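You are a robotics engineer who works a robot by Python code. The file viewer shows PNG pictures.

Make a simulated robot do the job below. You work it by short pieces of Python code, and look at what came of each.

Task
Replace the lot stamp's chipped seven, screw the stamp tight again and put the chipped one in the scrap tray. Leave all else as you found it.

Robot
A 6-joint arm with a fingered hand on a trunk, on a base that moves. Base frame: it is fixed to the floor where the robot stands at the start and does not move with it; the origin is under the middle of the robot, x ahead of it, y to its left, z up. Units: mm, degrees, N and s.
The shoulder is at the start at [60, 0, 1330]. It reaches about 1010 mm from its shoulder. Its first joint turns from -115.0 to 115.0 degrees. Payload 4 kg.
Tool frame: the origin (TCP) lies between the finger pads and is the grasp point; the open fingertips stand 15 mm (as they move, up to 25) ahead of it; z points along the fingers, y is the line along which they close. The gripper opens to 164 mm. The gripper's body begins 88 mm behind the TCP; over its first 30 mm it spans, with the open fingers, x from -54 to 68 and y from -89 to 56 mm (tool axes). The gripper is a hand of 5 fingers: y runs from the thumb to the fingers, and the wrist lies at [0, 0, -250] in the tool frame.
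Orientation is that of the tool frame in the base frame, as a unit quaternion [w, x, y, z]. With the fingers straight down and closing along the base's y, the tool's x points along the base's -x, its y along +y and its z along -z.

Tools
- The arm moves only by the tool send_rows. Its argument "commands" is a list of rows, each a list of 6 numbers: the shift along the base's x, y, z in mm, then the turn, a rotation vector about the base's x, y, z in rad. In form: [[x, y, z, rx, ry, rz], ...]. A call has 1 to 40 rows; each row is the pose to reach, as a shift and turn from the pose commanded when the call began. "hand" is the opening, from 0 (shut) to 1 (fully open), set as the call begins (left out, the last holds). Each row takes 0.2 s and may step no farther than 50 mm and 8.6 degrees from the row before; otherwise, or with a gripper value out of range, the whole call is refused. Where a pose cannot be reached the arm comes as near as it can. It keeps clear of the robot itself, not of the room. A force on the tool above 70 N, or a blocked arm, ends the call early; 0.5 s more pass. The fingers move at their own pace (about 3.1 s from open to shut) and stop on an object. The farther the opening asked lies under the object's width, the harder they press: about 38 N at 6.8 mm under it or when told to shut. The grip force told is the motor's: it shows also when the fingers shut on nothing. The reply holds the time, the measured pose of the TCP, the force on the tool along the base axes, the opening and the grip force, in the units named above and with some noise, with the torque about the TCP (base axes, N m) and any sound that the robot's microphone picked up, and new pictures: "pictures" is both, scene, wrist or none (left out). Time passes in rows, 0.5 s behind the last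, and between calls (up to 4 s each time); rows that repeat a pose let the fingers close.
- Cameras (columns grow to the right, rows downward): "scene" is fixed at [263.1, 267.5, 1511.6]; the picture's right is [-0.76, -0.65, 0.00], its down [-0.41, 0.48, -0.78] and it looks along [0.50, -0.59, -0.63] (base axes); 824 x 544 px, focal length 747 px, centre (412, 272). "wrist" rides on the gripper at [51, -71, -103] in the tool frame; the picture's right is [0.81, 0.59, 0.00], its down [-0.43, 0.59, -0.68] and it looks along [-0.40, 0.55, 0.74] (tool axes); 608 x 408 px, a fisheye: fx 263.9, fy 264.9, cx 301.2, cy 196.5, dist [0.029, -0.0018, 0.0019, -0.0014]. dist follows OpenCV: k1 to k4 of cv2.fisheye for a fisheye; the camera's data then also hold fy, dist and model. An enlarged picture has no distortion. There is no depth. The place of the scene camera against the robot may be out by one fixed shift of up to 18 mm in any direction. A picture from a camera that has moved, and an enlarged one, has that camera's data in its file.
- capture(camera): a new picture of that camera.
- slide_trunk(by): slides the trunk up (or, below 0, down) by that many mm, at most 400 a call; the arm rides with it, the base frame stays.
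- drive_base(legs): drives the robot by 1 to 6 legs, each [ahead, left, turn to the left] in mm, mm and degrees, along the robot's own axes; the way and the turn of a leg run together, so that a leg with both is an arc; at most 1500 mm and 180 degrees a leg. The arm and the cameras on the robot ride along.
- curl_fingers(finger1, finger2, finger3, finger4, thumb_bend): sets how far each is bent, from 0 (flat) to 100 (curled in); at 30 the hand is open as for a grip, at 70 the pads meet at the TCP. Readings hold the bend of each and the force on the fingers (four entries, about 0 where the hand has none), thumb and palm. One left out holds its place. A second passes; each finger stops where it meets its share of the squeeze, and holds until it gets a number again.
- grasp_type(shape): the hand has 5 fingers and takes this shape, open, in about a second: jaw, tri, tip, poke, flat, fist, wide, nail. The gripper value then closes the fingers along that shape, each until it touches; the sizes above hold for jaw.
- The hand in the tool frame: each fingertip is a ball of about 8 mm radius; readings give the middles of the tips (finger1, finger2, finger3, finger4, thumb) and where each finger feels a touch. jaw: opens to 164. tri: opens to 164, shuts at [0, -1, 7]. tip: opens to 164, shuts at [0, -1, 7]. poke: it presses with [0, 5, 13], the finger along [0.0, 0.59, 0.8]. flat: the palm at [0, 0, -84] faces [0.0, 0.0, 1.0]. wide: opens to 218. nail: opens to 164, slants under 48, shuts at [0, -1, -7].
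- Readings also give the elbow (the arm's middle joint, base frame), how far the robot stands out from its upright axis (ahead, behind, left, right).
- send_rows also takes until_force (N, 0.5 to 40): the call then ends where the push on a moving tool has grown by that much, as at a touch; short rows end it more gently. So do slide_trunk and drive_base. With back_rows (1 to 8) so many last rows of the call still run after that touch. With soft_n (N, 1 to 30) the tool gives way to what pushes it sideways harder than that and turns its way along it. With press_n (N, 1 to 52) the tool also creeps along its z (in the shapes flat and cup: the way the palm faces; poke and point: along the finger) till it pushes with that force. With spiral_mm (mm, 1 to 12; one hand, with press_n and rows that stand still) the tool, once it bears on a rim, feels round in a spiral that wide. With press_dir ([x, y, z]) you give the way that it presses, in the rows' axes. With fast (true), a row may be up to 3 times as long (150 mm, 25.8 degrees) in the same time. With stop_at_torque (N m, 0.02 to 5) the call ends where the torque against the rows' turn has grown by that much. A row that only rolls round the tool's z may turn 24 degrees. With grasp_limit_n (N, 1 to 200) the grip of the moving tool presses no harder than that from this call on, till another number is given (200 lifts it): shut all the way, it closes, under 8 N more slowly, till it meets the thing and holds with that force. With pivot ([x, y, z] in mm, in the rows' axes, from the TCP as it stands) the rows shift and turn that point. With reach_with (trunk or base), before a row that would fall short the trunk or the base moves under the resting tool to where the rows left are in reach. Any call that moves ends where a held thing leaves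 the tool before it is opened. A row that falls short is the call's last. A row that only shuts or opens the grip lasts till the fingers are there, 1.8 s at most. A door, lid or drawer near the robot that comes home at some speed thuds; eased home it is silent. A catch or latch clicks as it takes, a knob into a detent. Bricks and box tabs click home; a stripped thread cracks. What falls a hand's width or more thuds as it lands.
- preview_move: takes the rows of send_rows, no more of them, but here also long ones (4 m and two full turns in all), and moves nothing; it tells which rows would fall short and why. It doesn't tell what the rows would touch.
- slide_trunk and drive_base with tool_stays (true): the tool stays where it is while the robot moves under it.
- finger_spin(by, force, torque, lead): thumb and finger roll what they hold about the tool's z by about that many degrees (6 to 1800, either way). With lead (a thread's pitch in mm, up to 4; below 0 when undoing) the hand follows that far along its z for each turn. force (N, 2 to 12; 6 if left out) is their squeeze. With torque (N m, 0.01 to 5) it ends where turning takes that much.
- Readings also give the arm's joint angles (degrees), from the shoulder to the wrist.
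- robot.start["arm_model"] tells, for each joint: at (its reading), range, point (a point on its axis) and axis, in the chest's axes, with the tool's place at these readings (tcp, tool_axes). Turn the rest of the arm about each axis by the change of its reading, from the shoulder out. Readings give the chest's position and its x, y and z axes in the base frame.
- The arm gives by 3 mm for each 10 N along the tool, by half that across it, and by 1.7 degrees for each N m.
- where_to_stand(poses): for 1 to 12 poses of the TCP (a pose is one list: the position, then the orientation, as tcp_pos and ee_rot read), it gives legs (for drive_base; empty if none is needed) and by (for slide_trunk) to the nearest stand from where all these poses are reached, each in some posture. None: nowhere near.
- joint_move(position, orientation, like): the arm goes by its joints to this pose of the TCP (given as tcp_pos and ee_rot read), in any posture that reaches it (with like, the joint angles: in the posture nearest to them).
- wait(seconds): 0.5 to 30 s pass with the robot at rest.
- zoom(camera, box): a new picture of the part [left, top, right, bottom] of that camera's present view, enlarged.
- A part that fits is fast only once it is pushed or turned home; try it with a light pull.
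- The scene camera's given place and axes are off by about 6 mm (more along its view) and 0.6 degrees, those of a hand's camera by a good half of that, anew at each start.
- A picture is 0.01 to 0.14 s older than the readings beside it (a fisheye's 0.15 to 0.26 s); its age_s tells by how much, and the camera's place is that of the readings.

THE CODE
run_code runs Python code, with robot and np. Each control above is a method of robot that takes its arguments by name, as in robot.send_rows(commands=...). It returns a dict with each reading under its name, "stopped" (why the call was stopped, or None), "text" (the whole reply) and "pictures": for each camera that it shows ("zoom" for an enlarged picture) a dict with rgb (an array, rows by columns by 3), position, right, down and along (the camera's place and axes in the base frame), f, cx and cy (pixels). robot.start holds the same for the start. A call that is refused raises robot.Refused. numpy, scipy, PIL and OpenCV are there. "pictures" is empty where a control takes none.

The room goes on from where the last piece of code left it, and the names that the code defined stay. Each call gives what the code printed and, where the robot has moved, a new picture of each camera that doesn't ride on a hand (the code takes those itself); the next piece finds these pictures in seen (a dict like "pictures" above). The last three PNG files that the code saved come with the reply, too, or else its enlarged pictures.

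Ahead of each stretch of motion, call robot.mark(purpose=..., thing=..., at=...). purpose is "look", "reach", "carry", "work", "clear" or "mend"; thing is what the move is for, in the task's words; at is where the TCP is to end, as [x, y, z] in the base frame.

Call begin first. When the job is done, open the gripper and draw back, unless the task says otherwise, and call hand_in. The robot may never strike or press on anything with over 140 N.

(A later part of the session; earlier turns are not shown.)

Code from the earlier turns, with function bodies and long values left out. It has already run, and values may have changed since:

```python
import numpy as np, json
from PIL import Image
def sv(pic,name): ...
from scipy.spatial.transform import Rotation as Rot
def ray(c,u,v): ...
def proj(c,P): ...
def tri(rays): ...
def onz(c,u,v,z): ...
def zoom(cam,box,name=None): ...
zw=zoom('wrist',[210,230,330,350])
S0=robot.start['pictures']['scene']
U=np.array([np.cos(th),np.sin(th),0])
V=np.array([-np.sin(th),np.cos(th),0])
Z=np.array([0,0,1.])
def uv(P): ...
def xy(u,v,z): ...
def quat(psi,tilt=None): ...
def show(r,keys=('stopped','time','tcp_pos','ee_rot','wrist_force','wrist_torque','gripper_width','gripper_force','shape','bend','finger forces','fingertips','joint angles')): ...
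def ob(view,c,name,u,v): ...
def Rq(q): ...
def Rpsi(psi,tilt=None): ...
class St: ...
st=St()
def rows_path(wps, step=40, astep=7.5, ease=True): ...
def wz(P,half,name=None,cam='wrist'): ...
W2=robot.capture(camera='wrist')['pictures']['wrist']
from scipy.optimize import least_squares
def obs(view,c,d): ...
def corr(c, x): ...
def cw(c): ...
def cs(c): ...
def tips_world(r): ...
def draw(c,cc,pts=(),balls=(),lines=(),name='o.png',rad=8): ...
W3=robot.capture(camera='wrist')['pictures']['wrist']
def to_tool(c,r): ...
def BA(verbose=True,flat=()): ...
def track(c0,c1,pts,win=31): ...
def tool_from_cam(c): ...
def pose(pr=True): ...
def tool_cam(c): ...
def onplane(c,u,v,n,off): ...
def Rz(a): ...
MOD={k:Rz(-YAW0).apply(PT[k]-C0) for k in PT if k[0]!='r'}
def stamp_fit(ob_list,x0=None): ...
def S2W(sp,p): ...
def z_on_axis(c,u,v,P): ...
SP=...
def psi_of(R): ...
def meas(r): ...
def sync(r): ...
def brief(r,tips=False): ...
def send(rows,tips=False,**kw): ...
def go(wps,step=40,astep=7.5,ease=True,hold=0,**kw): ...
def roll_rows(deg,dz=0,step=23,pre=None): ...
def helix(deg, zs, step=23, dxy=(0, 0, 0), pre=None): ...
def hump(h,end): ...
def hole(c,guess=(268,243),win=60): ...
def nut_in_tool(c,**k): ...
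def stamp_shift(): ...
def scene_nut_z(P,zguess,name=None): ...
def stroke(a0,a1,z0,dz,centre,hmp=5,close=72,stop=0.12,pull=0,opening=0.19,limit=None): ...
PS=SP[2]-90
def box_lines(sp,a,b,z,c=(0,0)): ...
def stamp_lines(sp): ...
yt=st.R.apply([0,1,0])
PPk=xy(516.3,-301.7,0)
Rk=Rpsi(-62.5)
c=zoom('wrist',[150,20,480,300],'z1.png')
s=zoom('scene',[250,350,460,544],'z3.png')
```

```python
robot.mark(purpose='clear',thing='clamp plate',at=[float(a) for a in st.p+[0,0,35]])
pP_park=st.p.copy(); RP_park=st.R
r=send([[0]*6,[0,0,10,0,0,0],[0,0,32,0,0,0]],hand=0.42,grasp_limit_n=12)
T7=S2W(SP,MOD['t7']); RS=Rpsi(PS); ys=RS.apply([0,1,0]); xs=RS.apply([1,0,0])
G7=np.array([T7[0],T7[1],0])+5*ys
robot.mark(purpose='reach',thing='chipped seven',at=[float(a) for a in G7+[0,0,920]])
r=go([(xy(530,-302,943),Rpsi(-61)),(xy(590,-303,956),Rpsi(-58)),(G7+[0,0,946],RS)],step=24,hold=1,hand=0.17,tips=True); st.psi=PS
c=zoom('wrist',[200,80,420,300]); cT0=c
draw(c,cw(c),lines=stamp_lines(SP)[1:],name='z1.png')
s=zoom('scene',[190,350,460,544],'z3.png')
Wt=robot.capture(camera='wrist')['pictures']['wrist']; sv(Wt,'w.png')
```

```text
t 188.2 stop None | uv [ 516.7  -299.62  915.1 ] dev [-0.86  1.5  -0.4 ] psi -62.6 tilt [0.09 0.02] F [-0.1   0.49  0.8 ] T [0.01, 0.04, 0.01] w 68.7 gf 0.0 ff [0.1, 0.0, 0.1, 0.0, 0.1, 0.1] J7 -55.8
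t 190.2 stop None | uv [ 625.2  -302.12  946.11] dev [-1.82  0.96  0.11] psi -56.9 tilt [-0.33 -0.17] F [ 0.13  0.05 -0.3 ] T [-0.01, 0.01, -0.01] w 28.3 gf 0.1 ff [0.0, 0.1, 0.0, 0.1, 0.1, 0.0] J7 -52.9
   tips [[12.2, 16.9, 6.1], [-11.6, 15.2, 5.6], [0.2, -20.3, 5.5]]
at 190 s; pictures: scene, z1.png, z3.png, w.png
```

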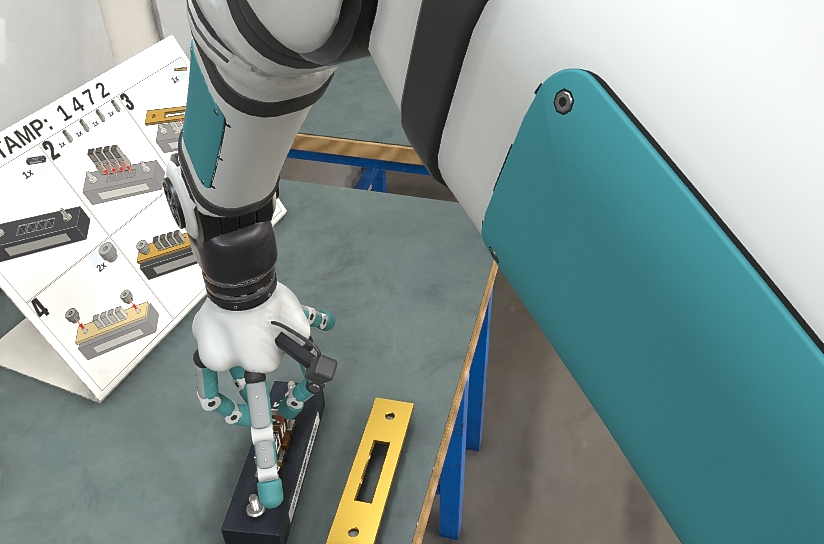

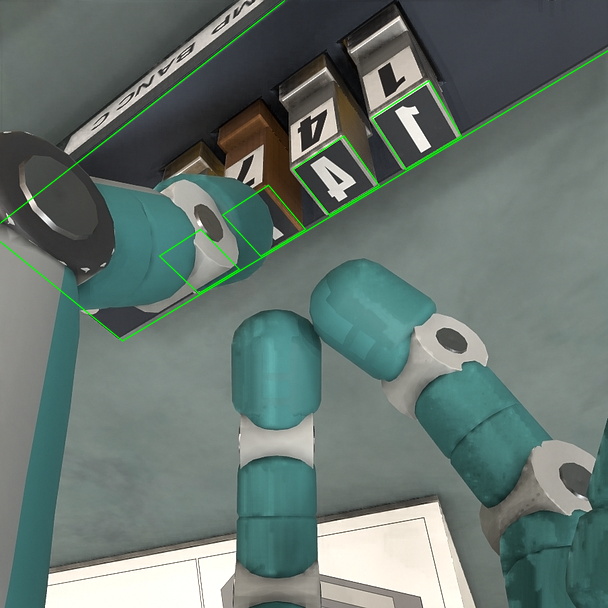

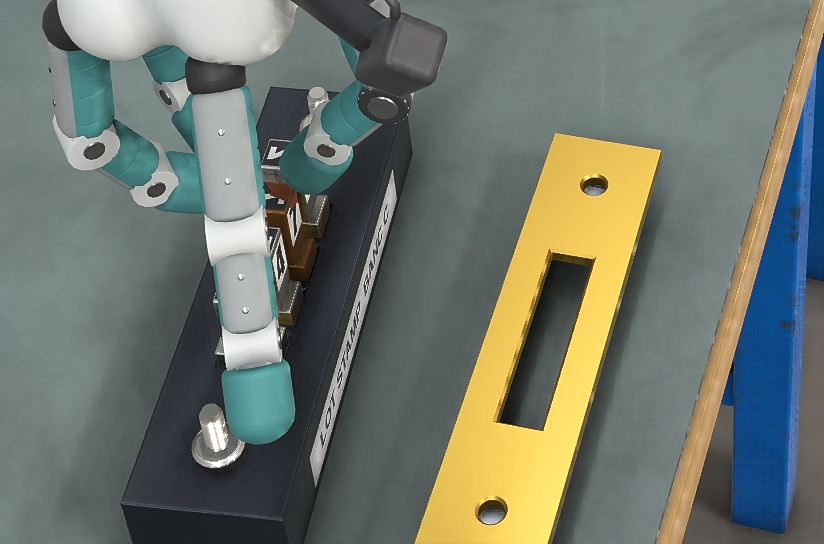

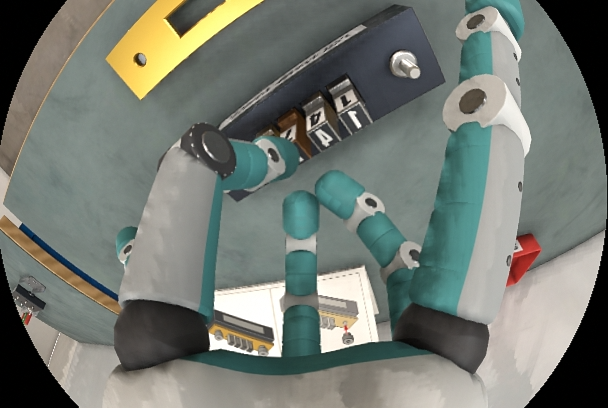

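```python
st.p=st.p+0.75*(st.mp-st.p)
r=go([(G7+[0,0,920],RS)],step=12,hold=1,hand=0.2,tips=True)
c=zoom('wrist',[235,120,385,270]); cT1=c
draw(c,cw(c),lines=stamp_lines(SP)[2:],name='z1.png')
print('seven in tool',st.mR.inv().apply(T7-st.mp))
s=zoom('scene',[230,385,330,465],'z3.png')
```

```text
t 191.4 stop None | uv [ 628.36 -304.44  920.65] dev [ 1.35 -1.36  0.65] psi -56.9 tilt [-0.28 -0.22] F [0.26 0.32 0.3 ] T [-0.03, 0.02, 0.02] w 34.3 gf 0.0 ff [0.0, 0.0, 0.0, 0.0, 0.0, 0.1] J7 -52.8
   tips [[14.6, 19.4, 5.7], [-13.6, 19.1, 5.7], [0.0, -24.8, 6.9]]
seven in tool [ 1.5  -6.17 -0.54]
at 191 s; pictures: scene, z1.png, z3.png
```

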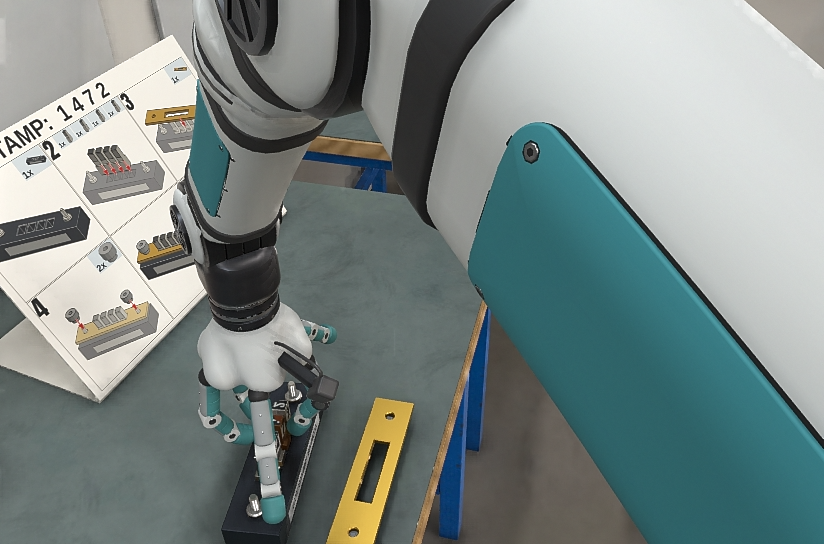

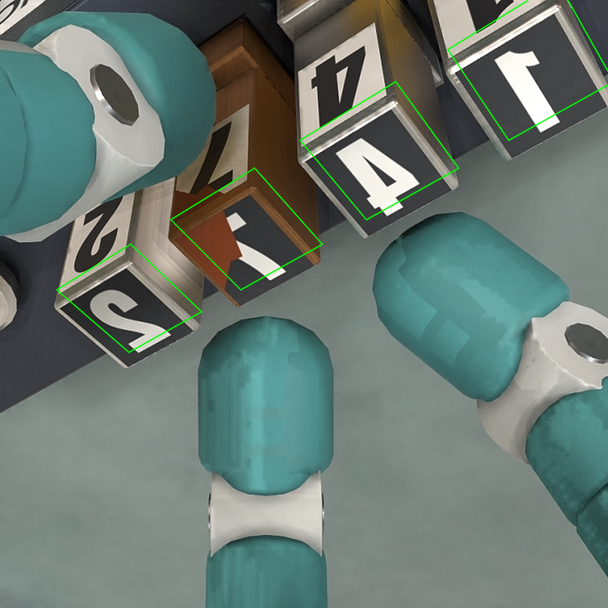

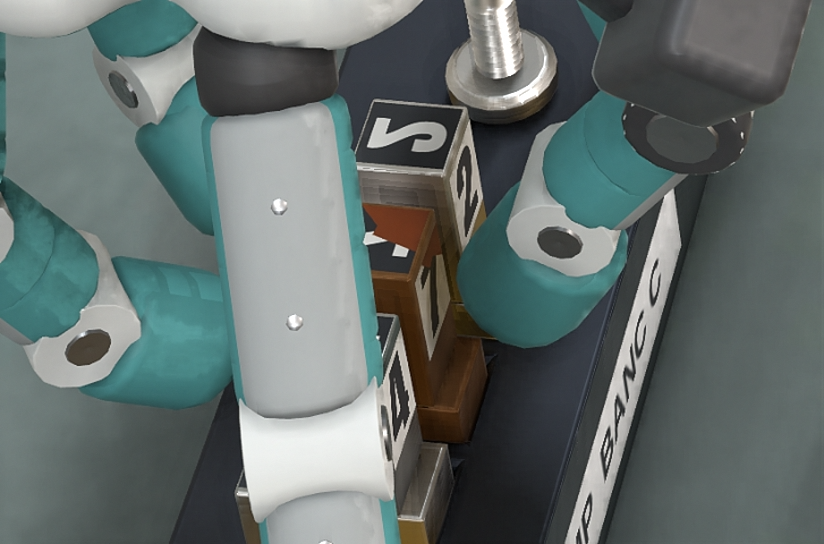

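```python
def pnp(c,d,model=None,R=None,sp=None,free_rot=0.3):
    # tool pose in the world from model points of the stamp
    sp=SP if sp is None else sp; ct=tool_cam(c); R=st.mR if R is None else R
    Pw=np.array([S2W(sp,MOD[k]) if model is None else model[k] for k in d]); Q=np.array(list(d.values()),float)
    def f(x):
        Rr=Rot.from_rotvec(np.radians(x[3:]))*R
        return np.concatenate([np.array([proj(ct,Rr.inv().apply(P-x[:3])) for P in Pw]).ravel()-Q.ravel(),x[3:]/free_rot*1.5])
    s=least_squares(f,np.concatenate([st.mp,np.zeros(3)]))
    print('pnp uv',uv(s.x[:3]),'vs meas',uv(s.x[:3]-st.mp),'rot',s.x[3:],'rms %.2f'%np.sqrt((s.fun[:-3]**2).mean()))
    return s.x[:3],Rot.from_rotvec(np.radians(s.x[3:]))*R
p,R=pnp(cT1,dict(t4FL=(391,94),t4FR=(298,157),t4BR=(363,238),t4BL=(459,184),t2FL=(129,258),t2FR=(55,306),t2BR=(124,368),t2BL=(201,324),t1FR=(446,62),t1BR=(507,159),t7FL=(252,186),t7BL=(322,261),t7BR=(236,306),t7FR=(170,235)))
print('seven in tool',R.inv().apply(T7-p),'cmd',uv(st.p))
```

```text
pnp uv [ 628.05 -303.95  918.88] vs meas [-0.31  0.49 -1.77] rot [-0.1   0.27 -0.16] rms 1.89
seven in tool [ 0.96 -5.94 -2.28] cmd [ 627.02 -303.07  920.  ]
at 191 s; pictures: none, as the robot has not moved
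```

```python
r=robot.curl_fingers(finger2=72,finger3=72,thumb_bend=67); brief(r,True); print(r['bend'])
cT2=zoom('wrist',[235,120,385,270],'z1.png')
robot.mark(purpose='carry',thing='chipped seven, to the scrap tray',at=[float(a) for a in xy(915,-160,905)])
if r['gripper_force']>3:
    r=send([[0,0,z,0,0,0] for z in (2,5,9,13)],until_force=8,tips=True)
cT3=zoom('wrist',[235,120,385,270],'z2.png')
s=zoom('scene',[230,385,330,465],'z3.png')
```

```text
t 192.7 stop None | uv [ 626.55 -304.28  920.88] dev [-0.47 -1.21  0.88] psi -57.0 tilt [-0.44 -0.07] F [-1.2  -0.2   0.68] T [-0.03, 0.07, 0.0] w 99.6 gf 4.1 ff [0.0, 1.2, 1.1, 0.1, 5.8, 0.0] J7 -52.8
   tips [[9.3, 12.9, 7.0], [-8.5, 11.7, 6.0], [0.1, -15.1, 8.3]]
    ['touch: [-, [6.0, 5.5, 7.1], [-7.5, 6.2, 6.6], -, [0.4, -8.7, 7.4]]']
[0.0, 66.0, 66.0, 0.0, 68.0]
t 194.0 stop None | uv [ 626.84 -303.74  932.65] dev [-0.17 -0.67 -0.35] psi -56.9 tilt [-0.3  -0.17] F [-0.44 -0.68 -1.2 ] T [-0.02, 0.05, -0.02] w 99.6 gf 3.7 ff [0.0, 2.0, 2.1, 0.1, 3.5, 0.1] J7 -52.9
   tips [[7.6, 12.6, 8.4], [-6.8, 12.3, 7.8], [-0.3, -15.9, 7.0]]
    ['touch: [-, [4.7, 7.3, 7.6], [-4.6, 8.0, 8.4], -, [0.0, -9.8, 8.0]]']
at 194 s; pictures: scene, z1.png, z2.png, z3.png
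```

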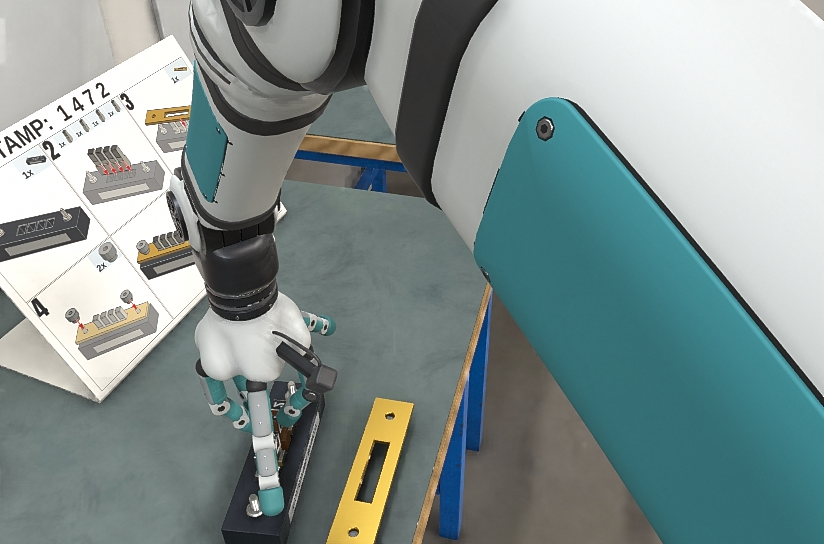

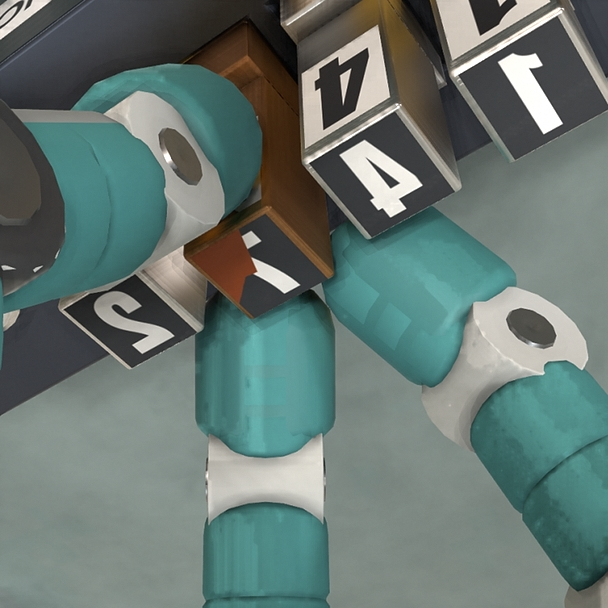

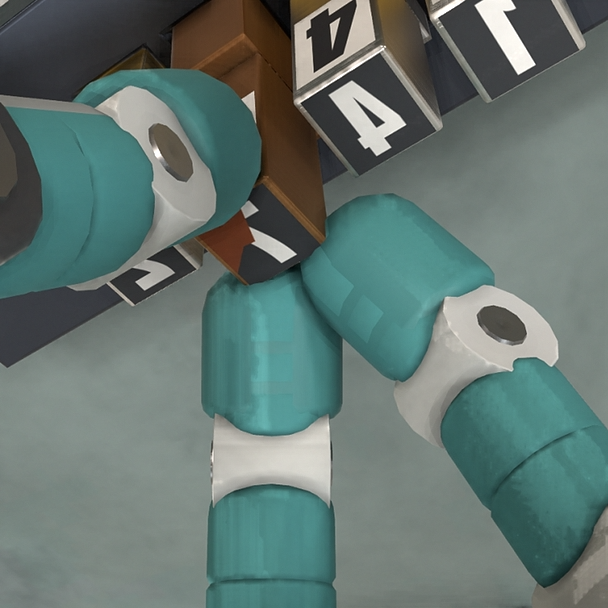

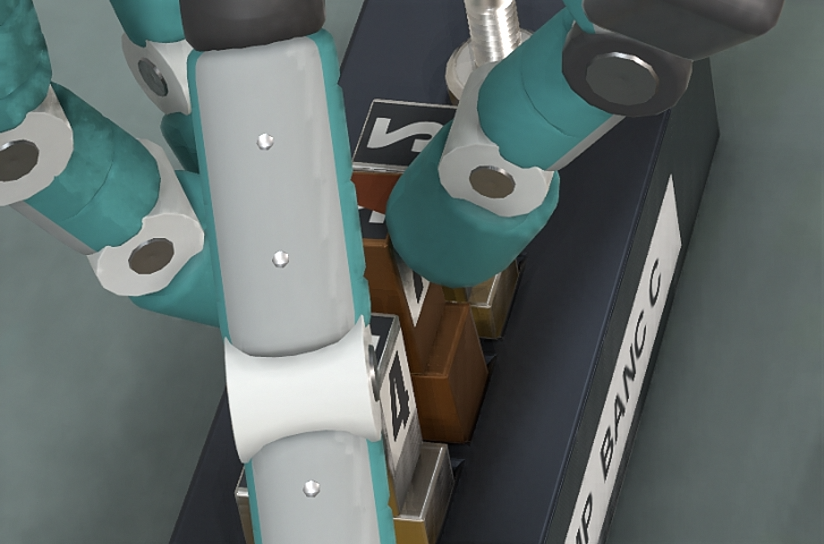

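```python
r=send([list(-2.5*ys)+[0,0,0]],grasp_limit_n=20,tips=True)
r=robot.curl_fingers(finger2=72,finger3=72,thumb_bend=68); brief(r,True); print(r['bend'])
cT4=zoom('wrist',[235,120,385,270],'z1.png')
s=zoom('scene',[230,385,330,465],'z3.png')
```

```text
t 194.7 stop None | uv [ 624.11 -303.96  931.96] dev [-0.43 -0.56 -1.04] psi -57.0 tilt [-0.31 -0.14] F [-0.44 -0.23 -1.  ] T [-0.03, -0.01, 0.03] w 99.7 gf 5.4 ff [0.0, 2.9, 2.8, 0.0, 5.1, 0.0] J7 -53.1
   tips [[7.1, 13.2, 9.4], [-7.4, 12.4, 7.4], [-0.8, -12.7, 5.4]]
    ['touch: [-, [5.9, 6.9, 9.7], [-5.9, 6.6, 8.9], -, [-0.1, -8.7, 7.9]]']
t 196.0 stop None | uv [ 625.16 -303.96  934.58] dev [ 0.62 -0.55  1.58] psi -56.9 tilt [-0.17 -0.2 ] F [0.7  0.05 3.04] T [0.02, 0.01, 0.0] w 99.8 gf 0.1 ff [0.0, 0.1, 0.0, 0.0, 0.1, 0.1] J7 -53.1
   tips [[7.1, 4.0, 5.1], [-5.6, 4.4, 5.0], [-0.1, -14.9, 7.6]]
[0.0, 71.0, 71.0, 0.0, 68.0]
at 196 s; pictures: scene, z1.png, z3.png
```

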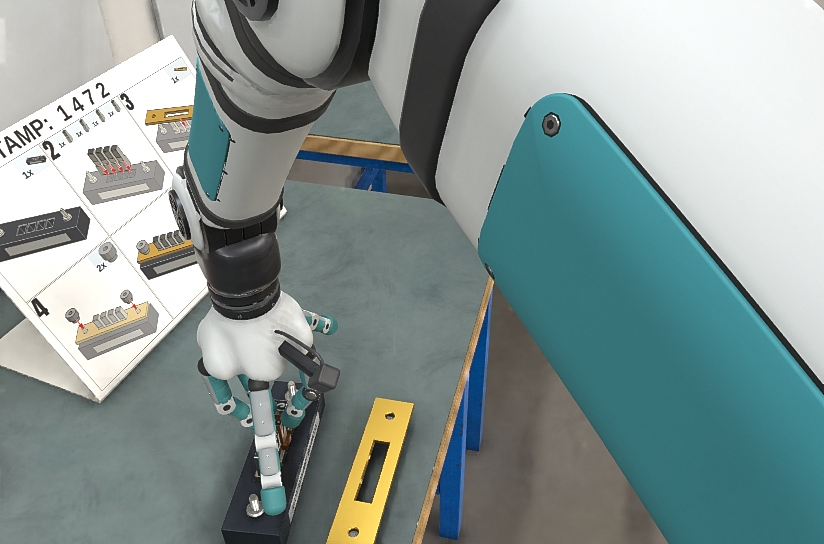

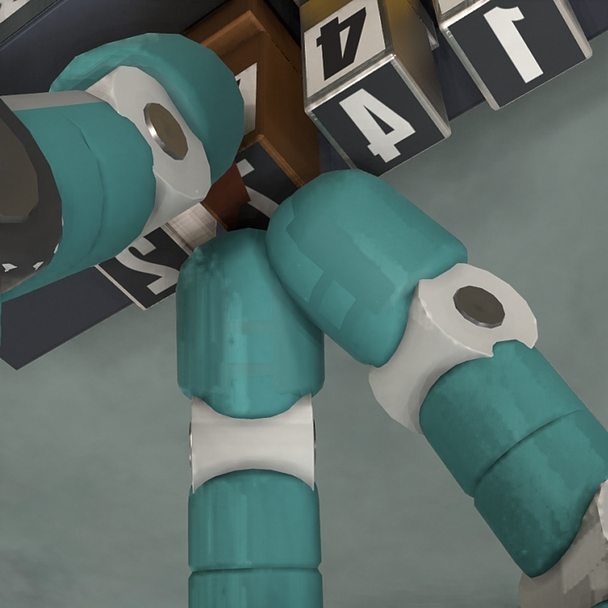

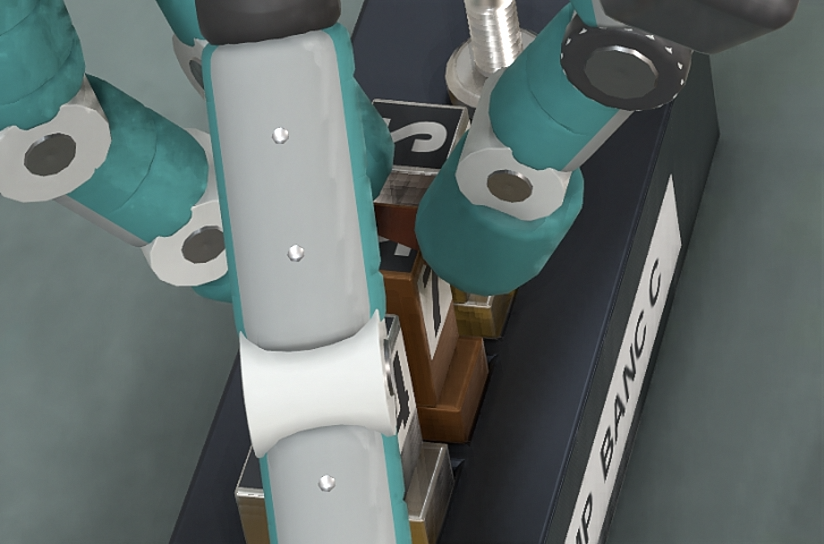

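```python
G7=np.array([T7[0],T7[1],0])+3.3*ys+0.8*xs
robot.mark(purpose='mend',thing='chipped seven, gripped deeper',at=[float(a) for a in G7+[0,0,913]])
rows,_,_=rows_path([(G7+[0,0,913],RS)],step=9)
r=send([[0]*6]+rows+[rows[-1]],hand=0.19,grasp_limit_n=16,tips=True)
cT5=zoom('wrist',[235,120,385,270],'z1.png')
s=zoom('scene',[230,385,330,465],'z3.png')
```

```text
t 198.0 stop None | uv [ 624.26 -304.09  912.91] dev [-0.97 -1.59 -0.09] psi -56.9 tilt [-0.3 -0.1] F [ 0.09 -0.27 -0.1 ] T [0.03, 0.0, -0.02] w 31.8 gf 0.0 ff [0.1, 0.0, 0.0, 0.0, 0.0, 0.0] J7 -53.0
   tips [[14.0, 20.0, 6.6], [-13.7, 20.3, 6.3], [-0.3, -24.3, 6.3]]
at 198 s; pictures: scene, z1.png, z3.png
```

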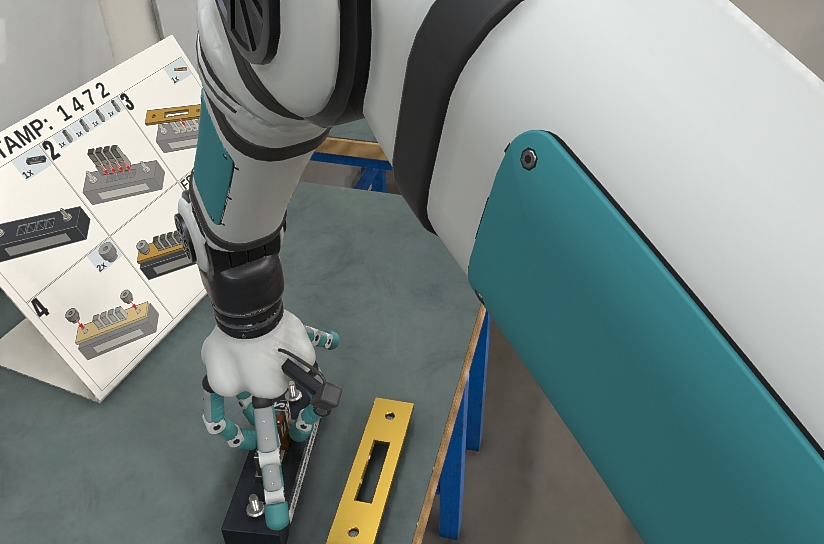

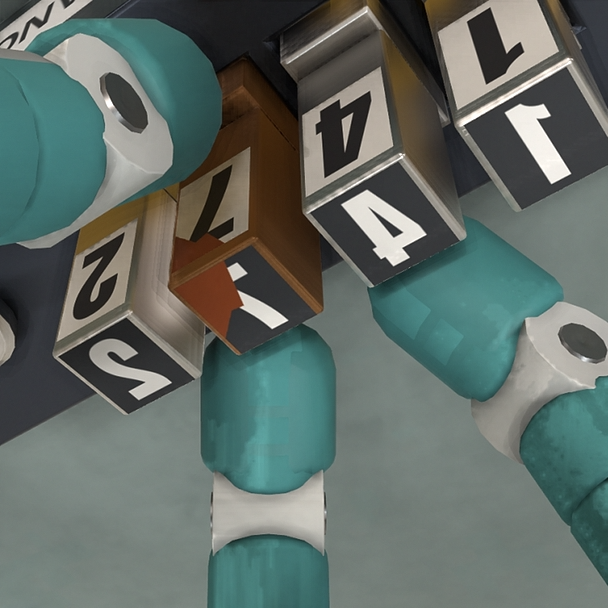

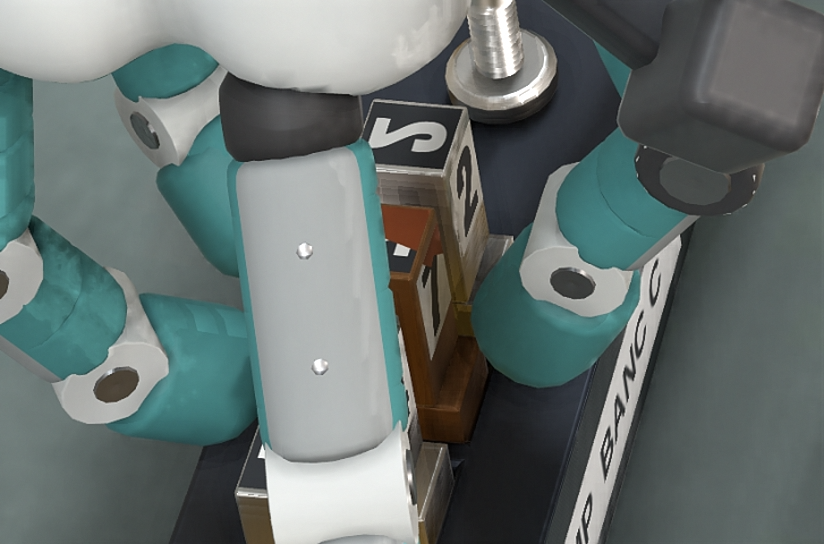

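```python
p,R=pnp(cT5,dict(t4FL=(402,153),t4FR=(303,210),t4BR=(371,289),t4BL=(467,238),t2FL=(127,311),t2FR=(53,354),t2BR=(127,415),t2BL=(201,375),t1FR=(455,124),t1BR=(518,212),t1FL=(574,56)))
print('pocket 7 in tool',R.inv().apply(T7-p),'cmd',uv(st.p))
q=R.inv().apply(T7-p)
if abs(q[0])<1.6 and -5.5<q[1]<-2.0:
    r=robot.curl_fingers(finger2=71,finger3=71,thumb_bend=66); brief(r,True); print(r['bend'])
    cT6=zoom('wrist',[235,120,385,270],'z1.png')
    s=zoom('scene',[230,385,330,465],'z3.png')
```

```text
pnp uv [ 625.29 -303.02  912.2 ] vs meas [ 1.03  1.08 -0.71] rot [-0.25 -0.19  0.1 ] rms 0.96
pocket 7 in tool [-0.35 -3.34 -9.  ] cmd [ 625.23 -302.51  913.  ]
t 199.3 stop None | uv [ 624.8  -304.47  912.58] dev [-0.42 -1.96 -0.42] psi -57.0 tilt [-0.16 -0.18] F [0.04 0.45 0.2 ] T [0.02, -0.02, 0.02] w 99.6 gf 1.7 ff [0.1, 1.4, 1.2, 0.1, 1.3, 0.0] J7 -53.0
   tips [[8.4, 11.7, 7.8], [-7.8, 10.4, 7.4], [-0.1, -16.8, 6.5]]
    ['touch: [-, [5.9, 4.8, 8.0], [-8.1, 5.3, 7.8], -, [-0.4, -9.7, 7.4]]']
[0.0, 66.0, 67.0, 0.0, 66.0]
at 199 s; pictures: scene, z1.png, z3.png
```

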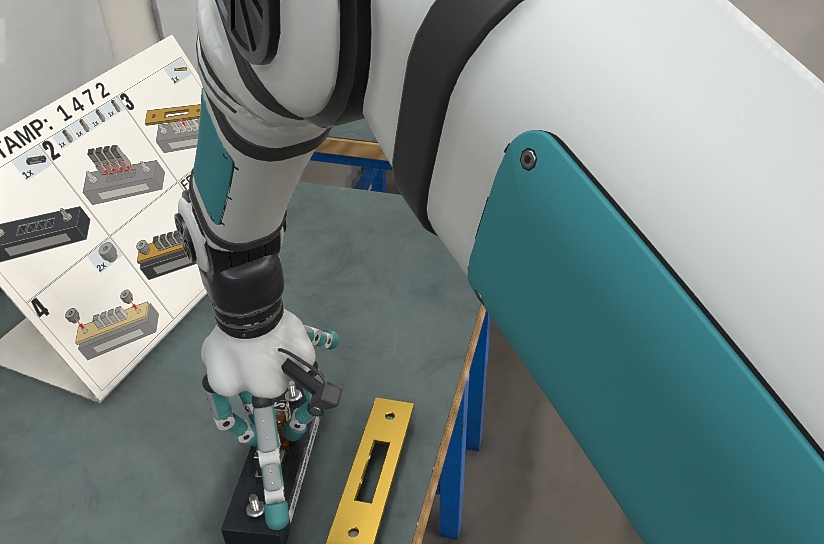

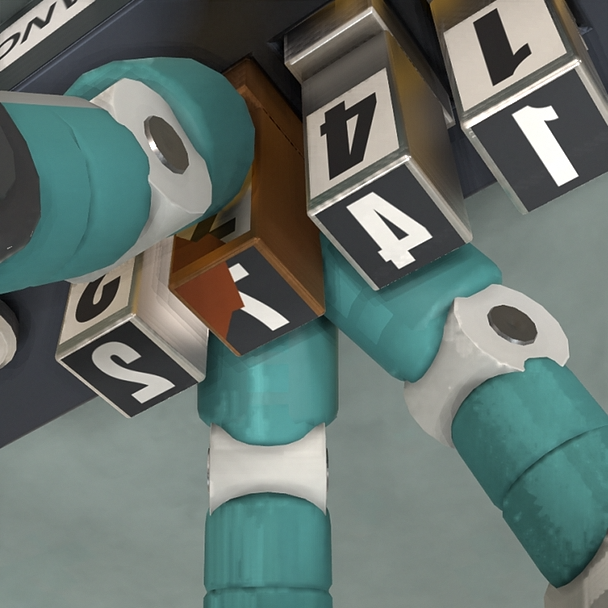

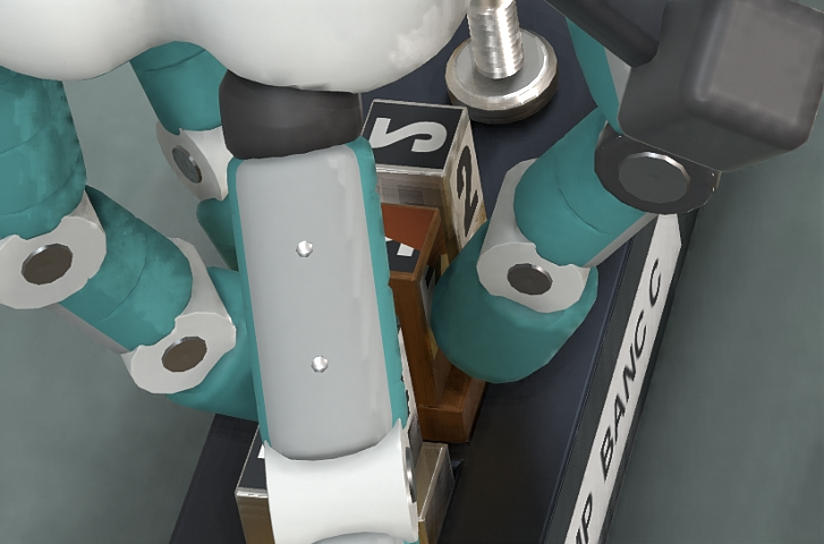

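```python
r=robot.curl_fingers(finger2=71,finger3=71,thumb_bend=67.5); brief(r,True); print(r['bend'])
cT6=zoom('wrist',[235,120,385,270],'z1.png')
robot.mark(purpose='carry',thing='chipped seven, to the scrap tray',at=[float(a) for a in xy(915,-160,905)])
if r['gripper_force']>4:
    r=send([[0,0,z,0,0,0] for z in (2,5,9,13,17,21,25)],until_force=8,tips=True)
cT7=zoom('wrist',[235,120,385,270],'z2.png')
s=zoom('scene',[230,385,330,465],'z3.png')
```

```text
t 200.2 stop None | uv [ 624.42 -304.18  913.1 ] dev [-0.81 -1.68  0.1 ] psi -57.0 tilt [-0.16 -0.17] F [0.68 0.39 2.09] T [0.0, -0.01, 0.0] w 99.9 gf 11.5 ff [0.0, 6.0, 6.0, 0.0, 10.9, 0.1] J7 -53.1
   tips [[7.1, 12.5, 9.2], [-7.5, 12.6, 9.1], [-0.7, -14.1, 6.7]]
    ['touch: [-, [6.3, 6.3, 8.5], [-7.4, 7.1, 8.2], -, [-0.6, -8.5, 7.0]]']
[0.0, 66.0, 66.0, 0.0, 68.0]
t 202.1 stop None | uv [ 625.29 -303.17  937.79] dev [ 0.06 -0.66 -0.21] psi -57.0 tilt [-0.32 -0.13] F [ 0.49  0.32 -1.  ] T [0.01, 0.0, 0.05] w 99.9 gf 10.3 ff [0.0, 5.7, 5.2, 0.1, 9.9, 0.0] J7 -53.0
   tips [[7.1, 12.5, 9.2], [-8.1, 12.4, 9.3], [0.7, -13.5, 6.9]]
    ['touch: [-, [5.2, 6.3, 8.9], [-7.2, 6.8, 8.9], -, [0.2, -8.1, 7.0]]']
at 202 s; pictures: scene, z1.png, z2.png, z3.png
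```

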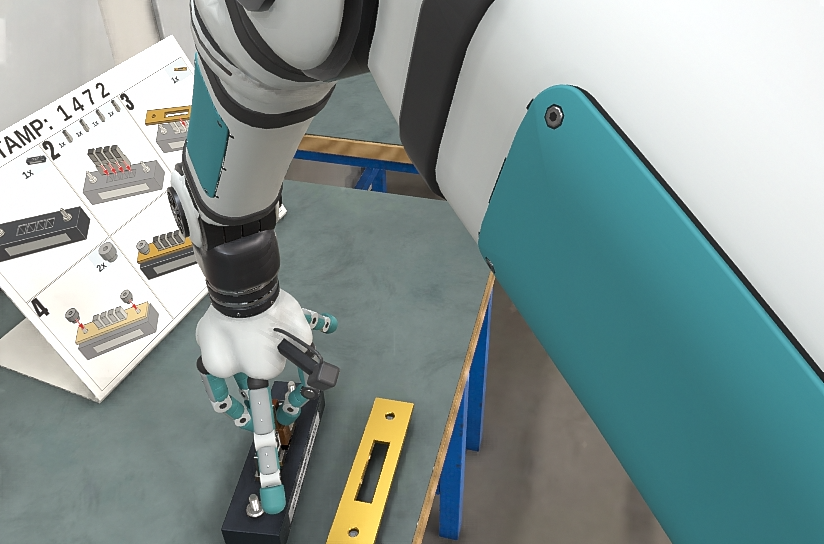

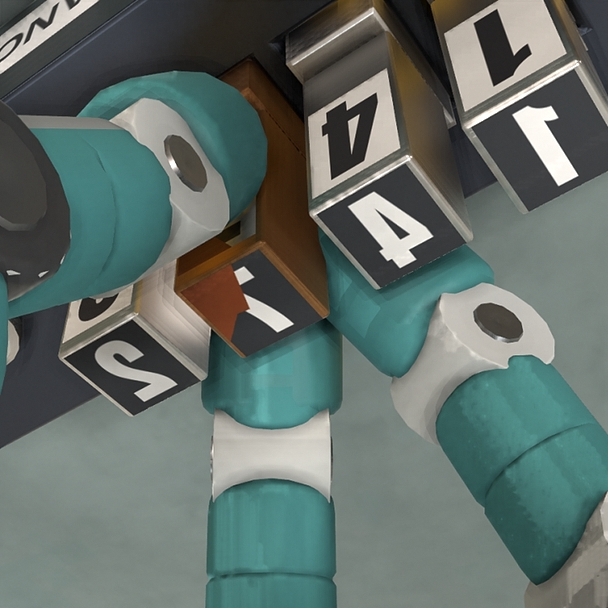

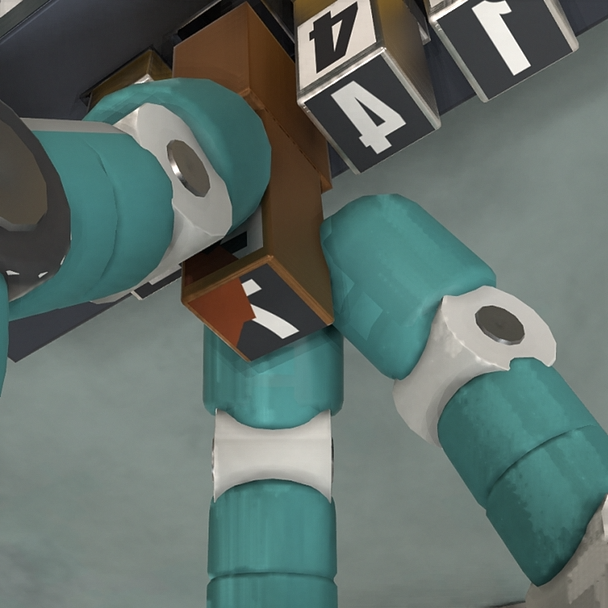

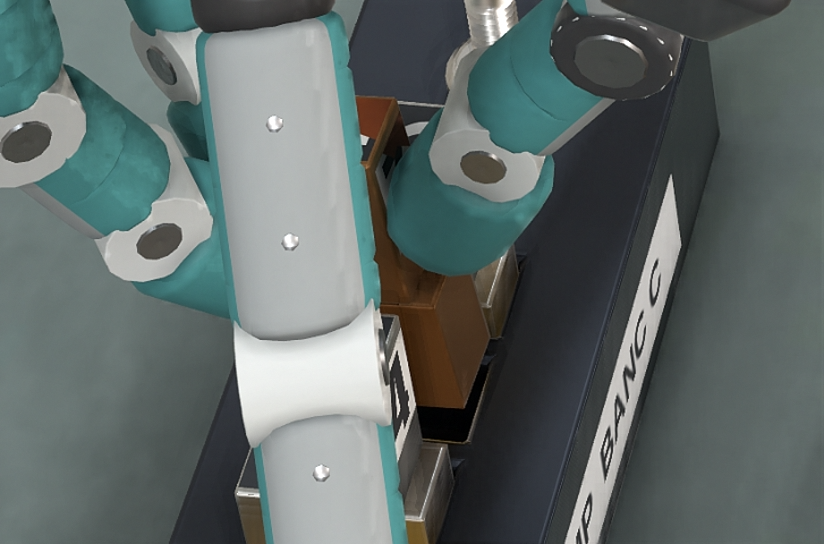

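```python
def crop(c,box,k,name):
    im=Image.fromarray(np.asarray(c['rgb']).astype(np.uint8)).crop(box); im=im.resize((im.width*k,im.height*k),Image.LANCZOS); im.save(name)
crop(W3,(490,180,608,300),6,'z1.png'); crop(W2,(500,160,600,260),6,'z2.png')
for n,(u,v),z in [('FR bottom',(303,385),852.2),('BR bottom',(215,423),852.2),('front bottom',(390,415),852.2)]:
    print(n,uv(onz(cw(zw),u,v,z)))
F=onz(cw(zw),303,385,852.2); print('rim z',z_on_axis(cw(zw),297,432,F))
for n,(u,v) in [('FR rim',(297,432)),('BR rim',(209,470)),('BL rim',(355,516))]:
    print(n,uv(onz(cw(zw),u,v,877)))
for q in ((100,402),(287,212),(0,366)): print('sheet',uv(onz(cs(S0),*q,852.2)))
```

```text
FR bottom [ 907.75 -198.29  852.2 ]
BR bottom [1004.4  -230.87  852.2 ]
front bottom [ 927.53 -118.07  852.2 ]
rim z (np.float64(884.7450267391962), np.float64(0.9908179468134533))
FR rim [ 927.95 -191.77  877.  ]
BR rim [1029.32 -222.58  877.  ]
BL rim [1072.68  -78.85  877.  ]
sheet [ 860.58 -332.45  852.2 ]
sheet [ 796.09 -749.77  852.2 ]
sheet [1012.56 -354.3   852.2 ]
at 202 s; pictures: z1.png, z2.png
```

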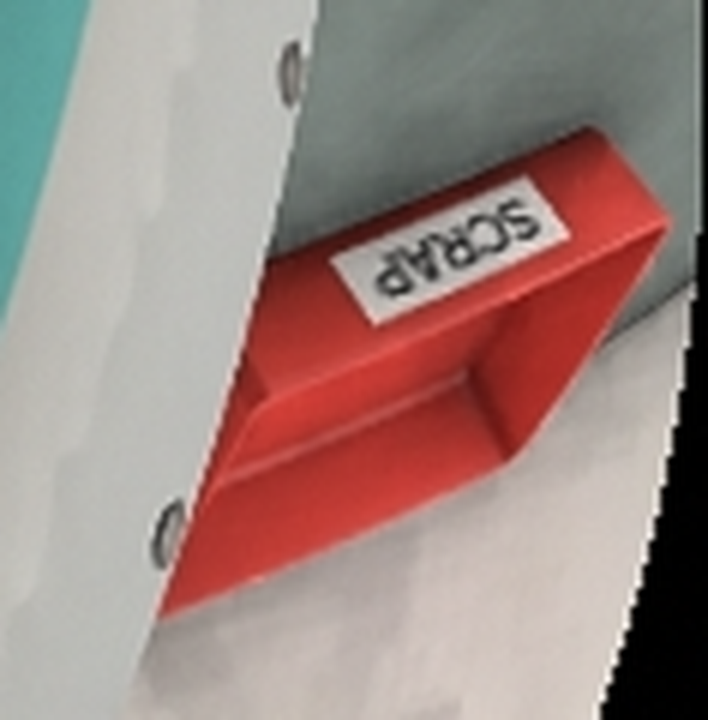

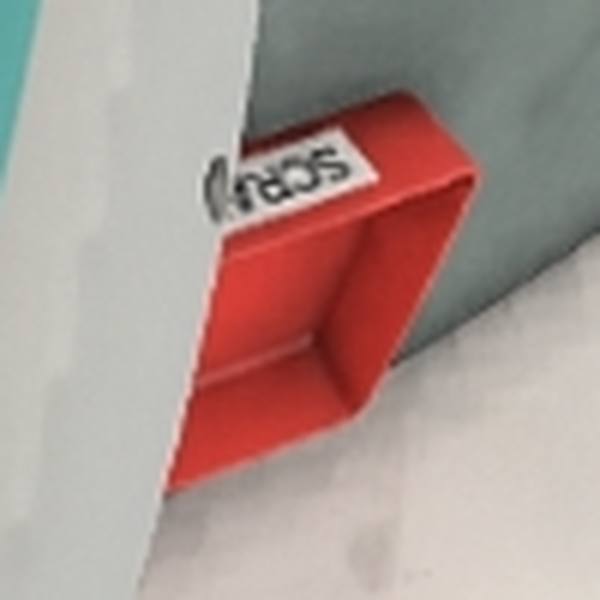

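```python
def r3(u,v): return ray(cw(W3),490+u/6-0.5,180+v/6-0.5)
def r2(u,v): return ray(cw(W2),500+u/6-0.5,160+v/6-0.5)
rim={}
for n,rays in [('FR',[r3(266,400),ray(cw(zw),297,432)]),('BL',[r3(513,460),r2(360,412),ray(cw(zw),355,516)]),('FL',[r3(670,225),r2(480,175)])]:
    P,e=tri(rays); print(n,uv(P),e); rim[n]=P
o,d=r3(670,225); print('FL@885',uv(o+d*(885-o[2])/d[2])); print('BR@885',uv(onz(cw(zw),209,470,885)))
def tiltvec(az_uv,deg):
    dirn=np.cos(np.radians(az_uv))*U+np.sin(np.radians(az_uv))*V
    return np.cross(-Z,dirn)*np.radians(deg)
for tl in (10,15,20,25,30):
    Rt=Rpsi(-78,tiltvec(-22,tl))
    tg=xy(945,-150,905)
    rows=[[0,0,50,0,0,0],list(tg+[0,0,60]-st.p)+list((Rt*st.R.inv()).as_rotvec()),list(tg-st.p)+list((Rt*st.R.inv()).as_rotvec())]
    print(tl,robot.preview_move(commands=[[float(a) for a in w] for w in rows])['text'])
```

```text
FR [ 904.96 -200.31  885.67] [0.28, 0.28]
BL [1061.11  -85.63  881.48] [2.91, 1.32, 1.64]
FL [965.02 -52.52 880.63] [1.67, 1.67]
FL@885 [953.31 -61.94 885.  ]
BR@885 [1006.24 -229.48  885.  ]
10 would fall short: row 2, 3 (row 2: the arm is stretched; short by 30.0 mm and 2.0 degrees; no clear posture reaches the last pose from here; it does with the base 100.0 mm ahead and 0.0 to the left; it does with the tool turned by [6.0, -29.0, 1.0] degrees about the base axes; with reach_with the robot looks for a place from which the rows are in reach)
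fingertips at the last pose, as now bent (base frame): [[857.0, 376.0, 906.0], [928.0, 284.0, 898.0], [931.0, 269.0, 898.0], [903.0, 156.0, 913.0], [905.0, 272.0, 896.0]]
15 would fall short: row 3 (row 3: the arm is stretched; short by 31.0 mm and 0.0 degrees; the last pose is in reach with the trunk moved by -50.0 mm; with reach_with the robot looks for a place from which the rows are in reach)
fingertips at the last pose, as now bent (base frame): [[857.0, 376.0, 901.0], [929.0, 284.0, 899.0], [932.0, 269.0, 900.0], [902.0, 156.0, 911.0], [906.0, 272.0, 895.0]]
20 every row is in reach
fingertips at the last pose, as now bent (base frame): [[858.0, 376.0, 896.0], [929.0, 284.0, 900.0], [932.0, 269.0, 901.0], [902.0, 156.0, 909.0], [907.0, 272.0, 894.0]]
25 every row is in reach
fingertips at the last pose, as now bent (base frame): [[859.0, 376.0, 892.0], [929.0, 284.0, 901.0], [932.0, 269.0, 902.0], [902.0, 156.0, 907.0], [908.0, 272.0, 893.0]]
30 every row is in reach
fingertips at the last pose, as now bent (base frame): [[860.0, 376.0, 888.0], [930.0, 284.0, 903.0], [933.0, 269.0, 904.0], [902.0, 156.0, 905.0], [909.0, 272.0, 893.0]]
at 202 s; pictures: scene
```

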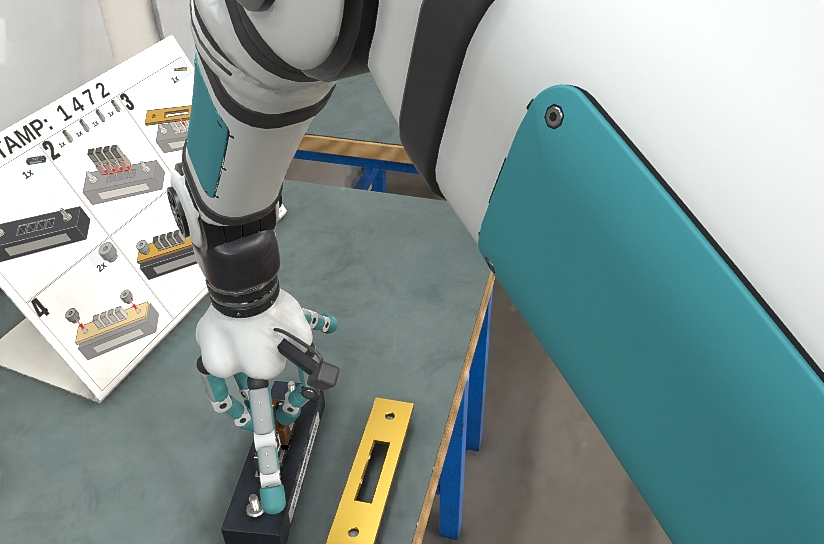

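```python
Rt=Rpsi(-85,tiltvec(-21,24)); TG=xy(956,-141,0)
p=st.p.copy()
pre=[[0,0,z,0,0,0] for z in (7,17,30)]
wps=[(p+[0,0,42],st.R),(xy(660,-285,990),Rpsi(-60,tiltvec(-21,2))),(xy(900,-165,975),Rpsi(-82,tiltvec(-21,21))),(TG+[0,0,945],Rt),(TG+[0,0,918],Rt)]
st_p=st.p.copy(); rows,_,_=rows_path(wps,step=36)
rows=pre+[w for w in rows if w[2]>38 or np.hypot(w[0],w[1])>1]
print(robot.preview_move(commands=[[float(a) for a in w] for w in rows]+[[float(a) for a in np.array(rows[-1])+[0,0,-25,0,0,0]]])['text'][:300])
r=send(rows,tips=True)
Wt=robot.capture(camera='wrist')['pictures']['wrist']; sv(Wt,'w.png')
c=zoom('wrist',[180,40,440,300],'z1.png')
s=zoom('scene',[230,385,330,485],'z3.png'); sE=s
```

```text
every row is in reach
fingertips at the last pose, as now bent (base frame): [[876.0, 395.0, 887.0], [936.0, 295.0, 890.0], [938.0, 280.0, 890.0], [895.0, 171.0, 889.0], [913.0, 286.0, 881.0]]
t 205.8 stop None | uv [ 955.88 -139.99  916.37] dev [-0.12  1.01 -1.63] psi -85.1 tilt [21.41 -8.38] F [-0.55  0.93  0.  ] T [0.03, 0.0, 0.0] w 100.0 gf 10.2 ff [0.1, 5.7, 4.8, 0.0, 10.1, 0.1] J7 0.7
   tips [[7.0, 13.6, 8.8], [-8.1, 12.4, 9.3], [0.7, -13.5, 6.9]]
    ['touch: [-, [5.0, 7.2, 9.5], [-7.1, 7.3, 9.1], -, [0.0, -8.6, 7.2]]']
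at 206 s; pictures: scene, w.png, z1.png, z3.png
```

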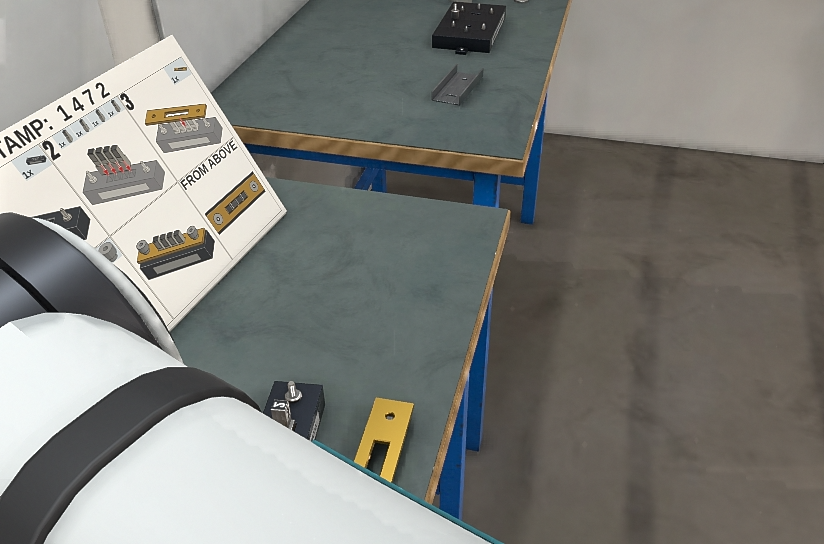

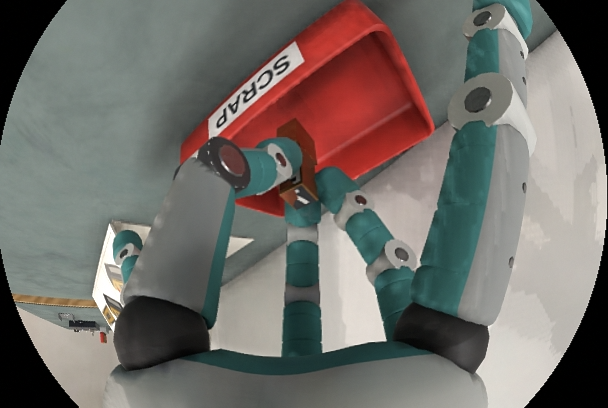

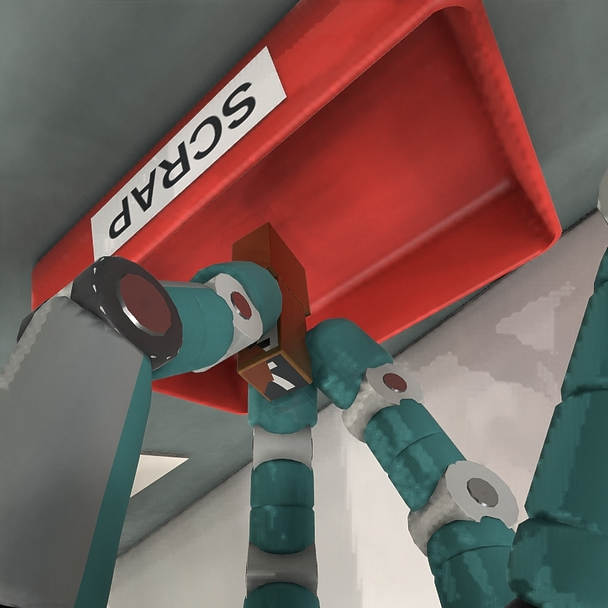

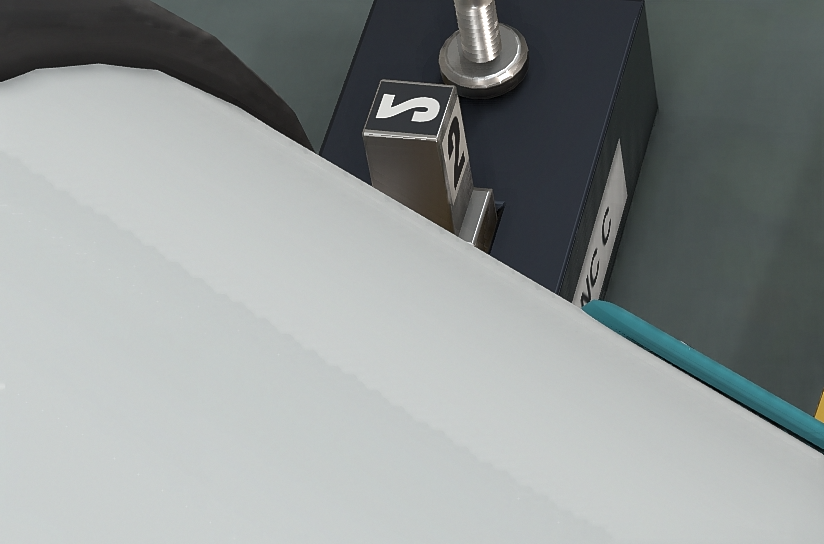

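```python
print(uv(onz(cw(c),470,10,885)),uv(onz(cw(c),562,240,885)),uv(onz(cw(c),110,268,885)))
print('type bottom approx',uv(st.mp+st.mR.apply([0,-6,44])))
r=send([list(xy(2*min(1,z/10),-0.7*min(1,z/10),-z))+[0,0,0] for z in (5,10,13,15,17,19,21,23,25)],until_force=2,tips=True)
c2=zoom('wrist',[180,40,440,300],'z1.png')
```

```text
[956.31 -62.03 885.  ] [1054.15  -89.79  885.  ] [ 917.86 -154.31  885.  ]
type bottom approx [ 967.18 -144.48  873.66]
t 207.5 stop stopped in row 6: the force on the tool changed by as much as was asked; the commanded pose now lies on the row's line, as far along as the tool got | uv [ 958.45 -141.18  901.8 ] dev [0. 0. 0.] psi -85.0 tilt [21.41 -8.43] F [-0.4  -0.36 -0.9 ] T [0.0, 0.02, -0.01] w 100.0 gf 11.1 ff [0.1, 5.9, 5.0, 0.1, 10.5, 0.0] J7 0.7
   tips [[7.0, 13.6, 8.8], [-8.0, 12.6, 10.0], [0.7, -13.5, 6.9]]
    ['touch: [-, [5.0, 8.3, 8.9], [-6.8, 7.1, 9.0], -, [0.4, -7.6, 6.9]]', "stopped in row 6: the force on the tool changed by as much as was asked; the commanded pose now lies on the row's line, as far along as the tool got"]
at 208 s; pictures: scene, z1.png
```

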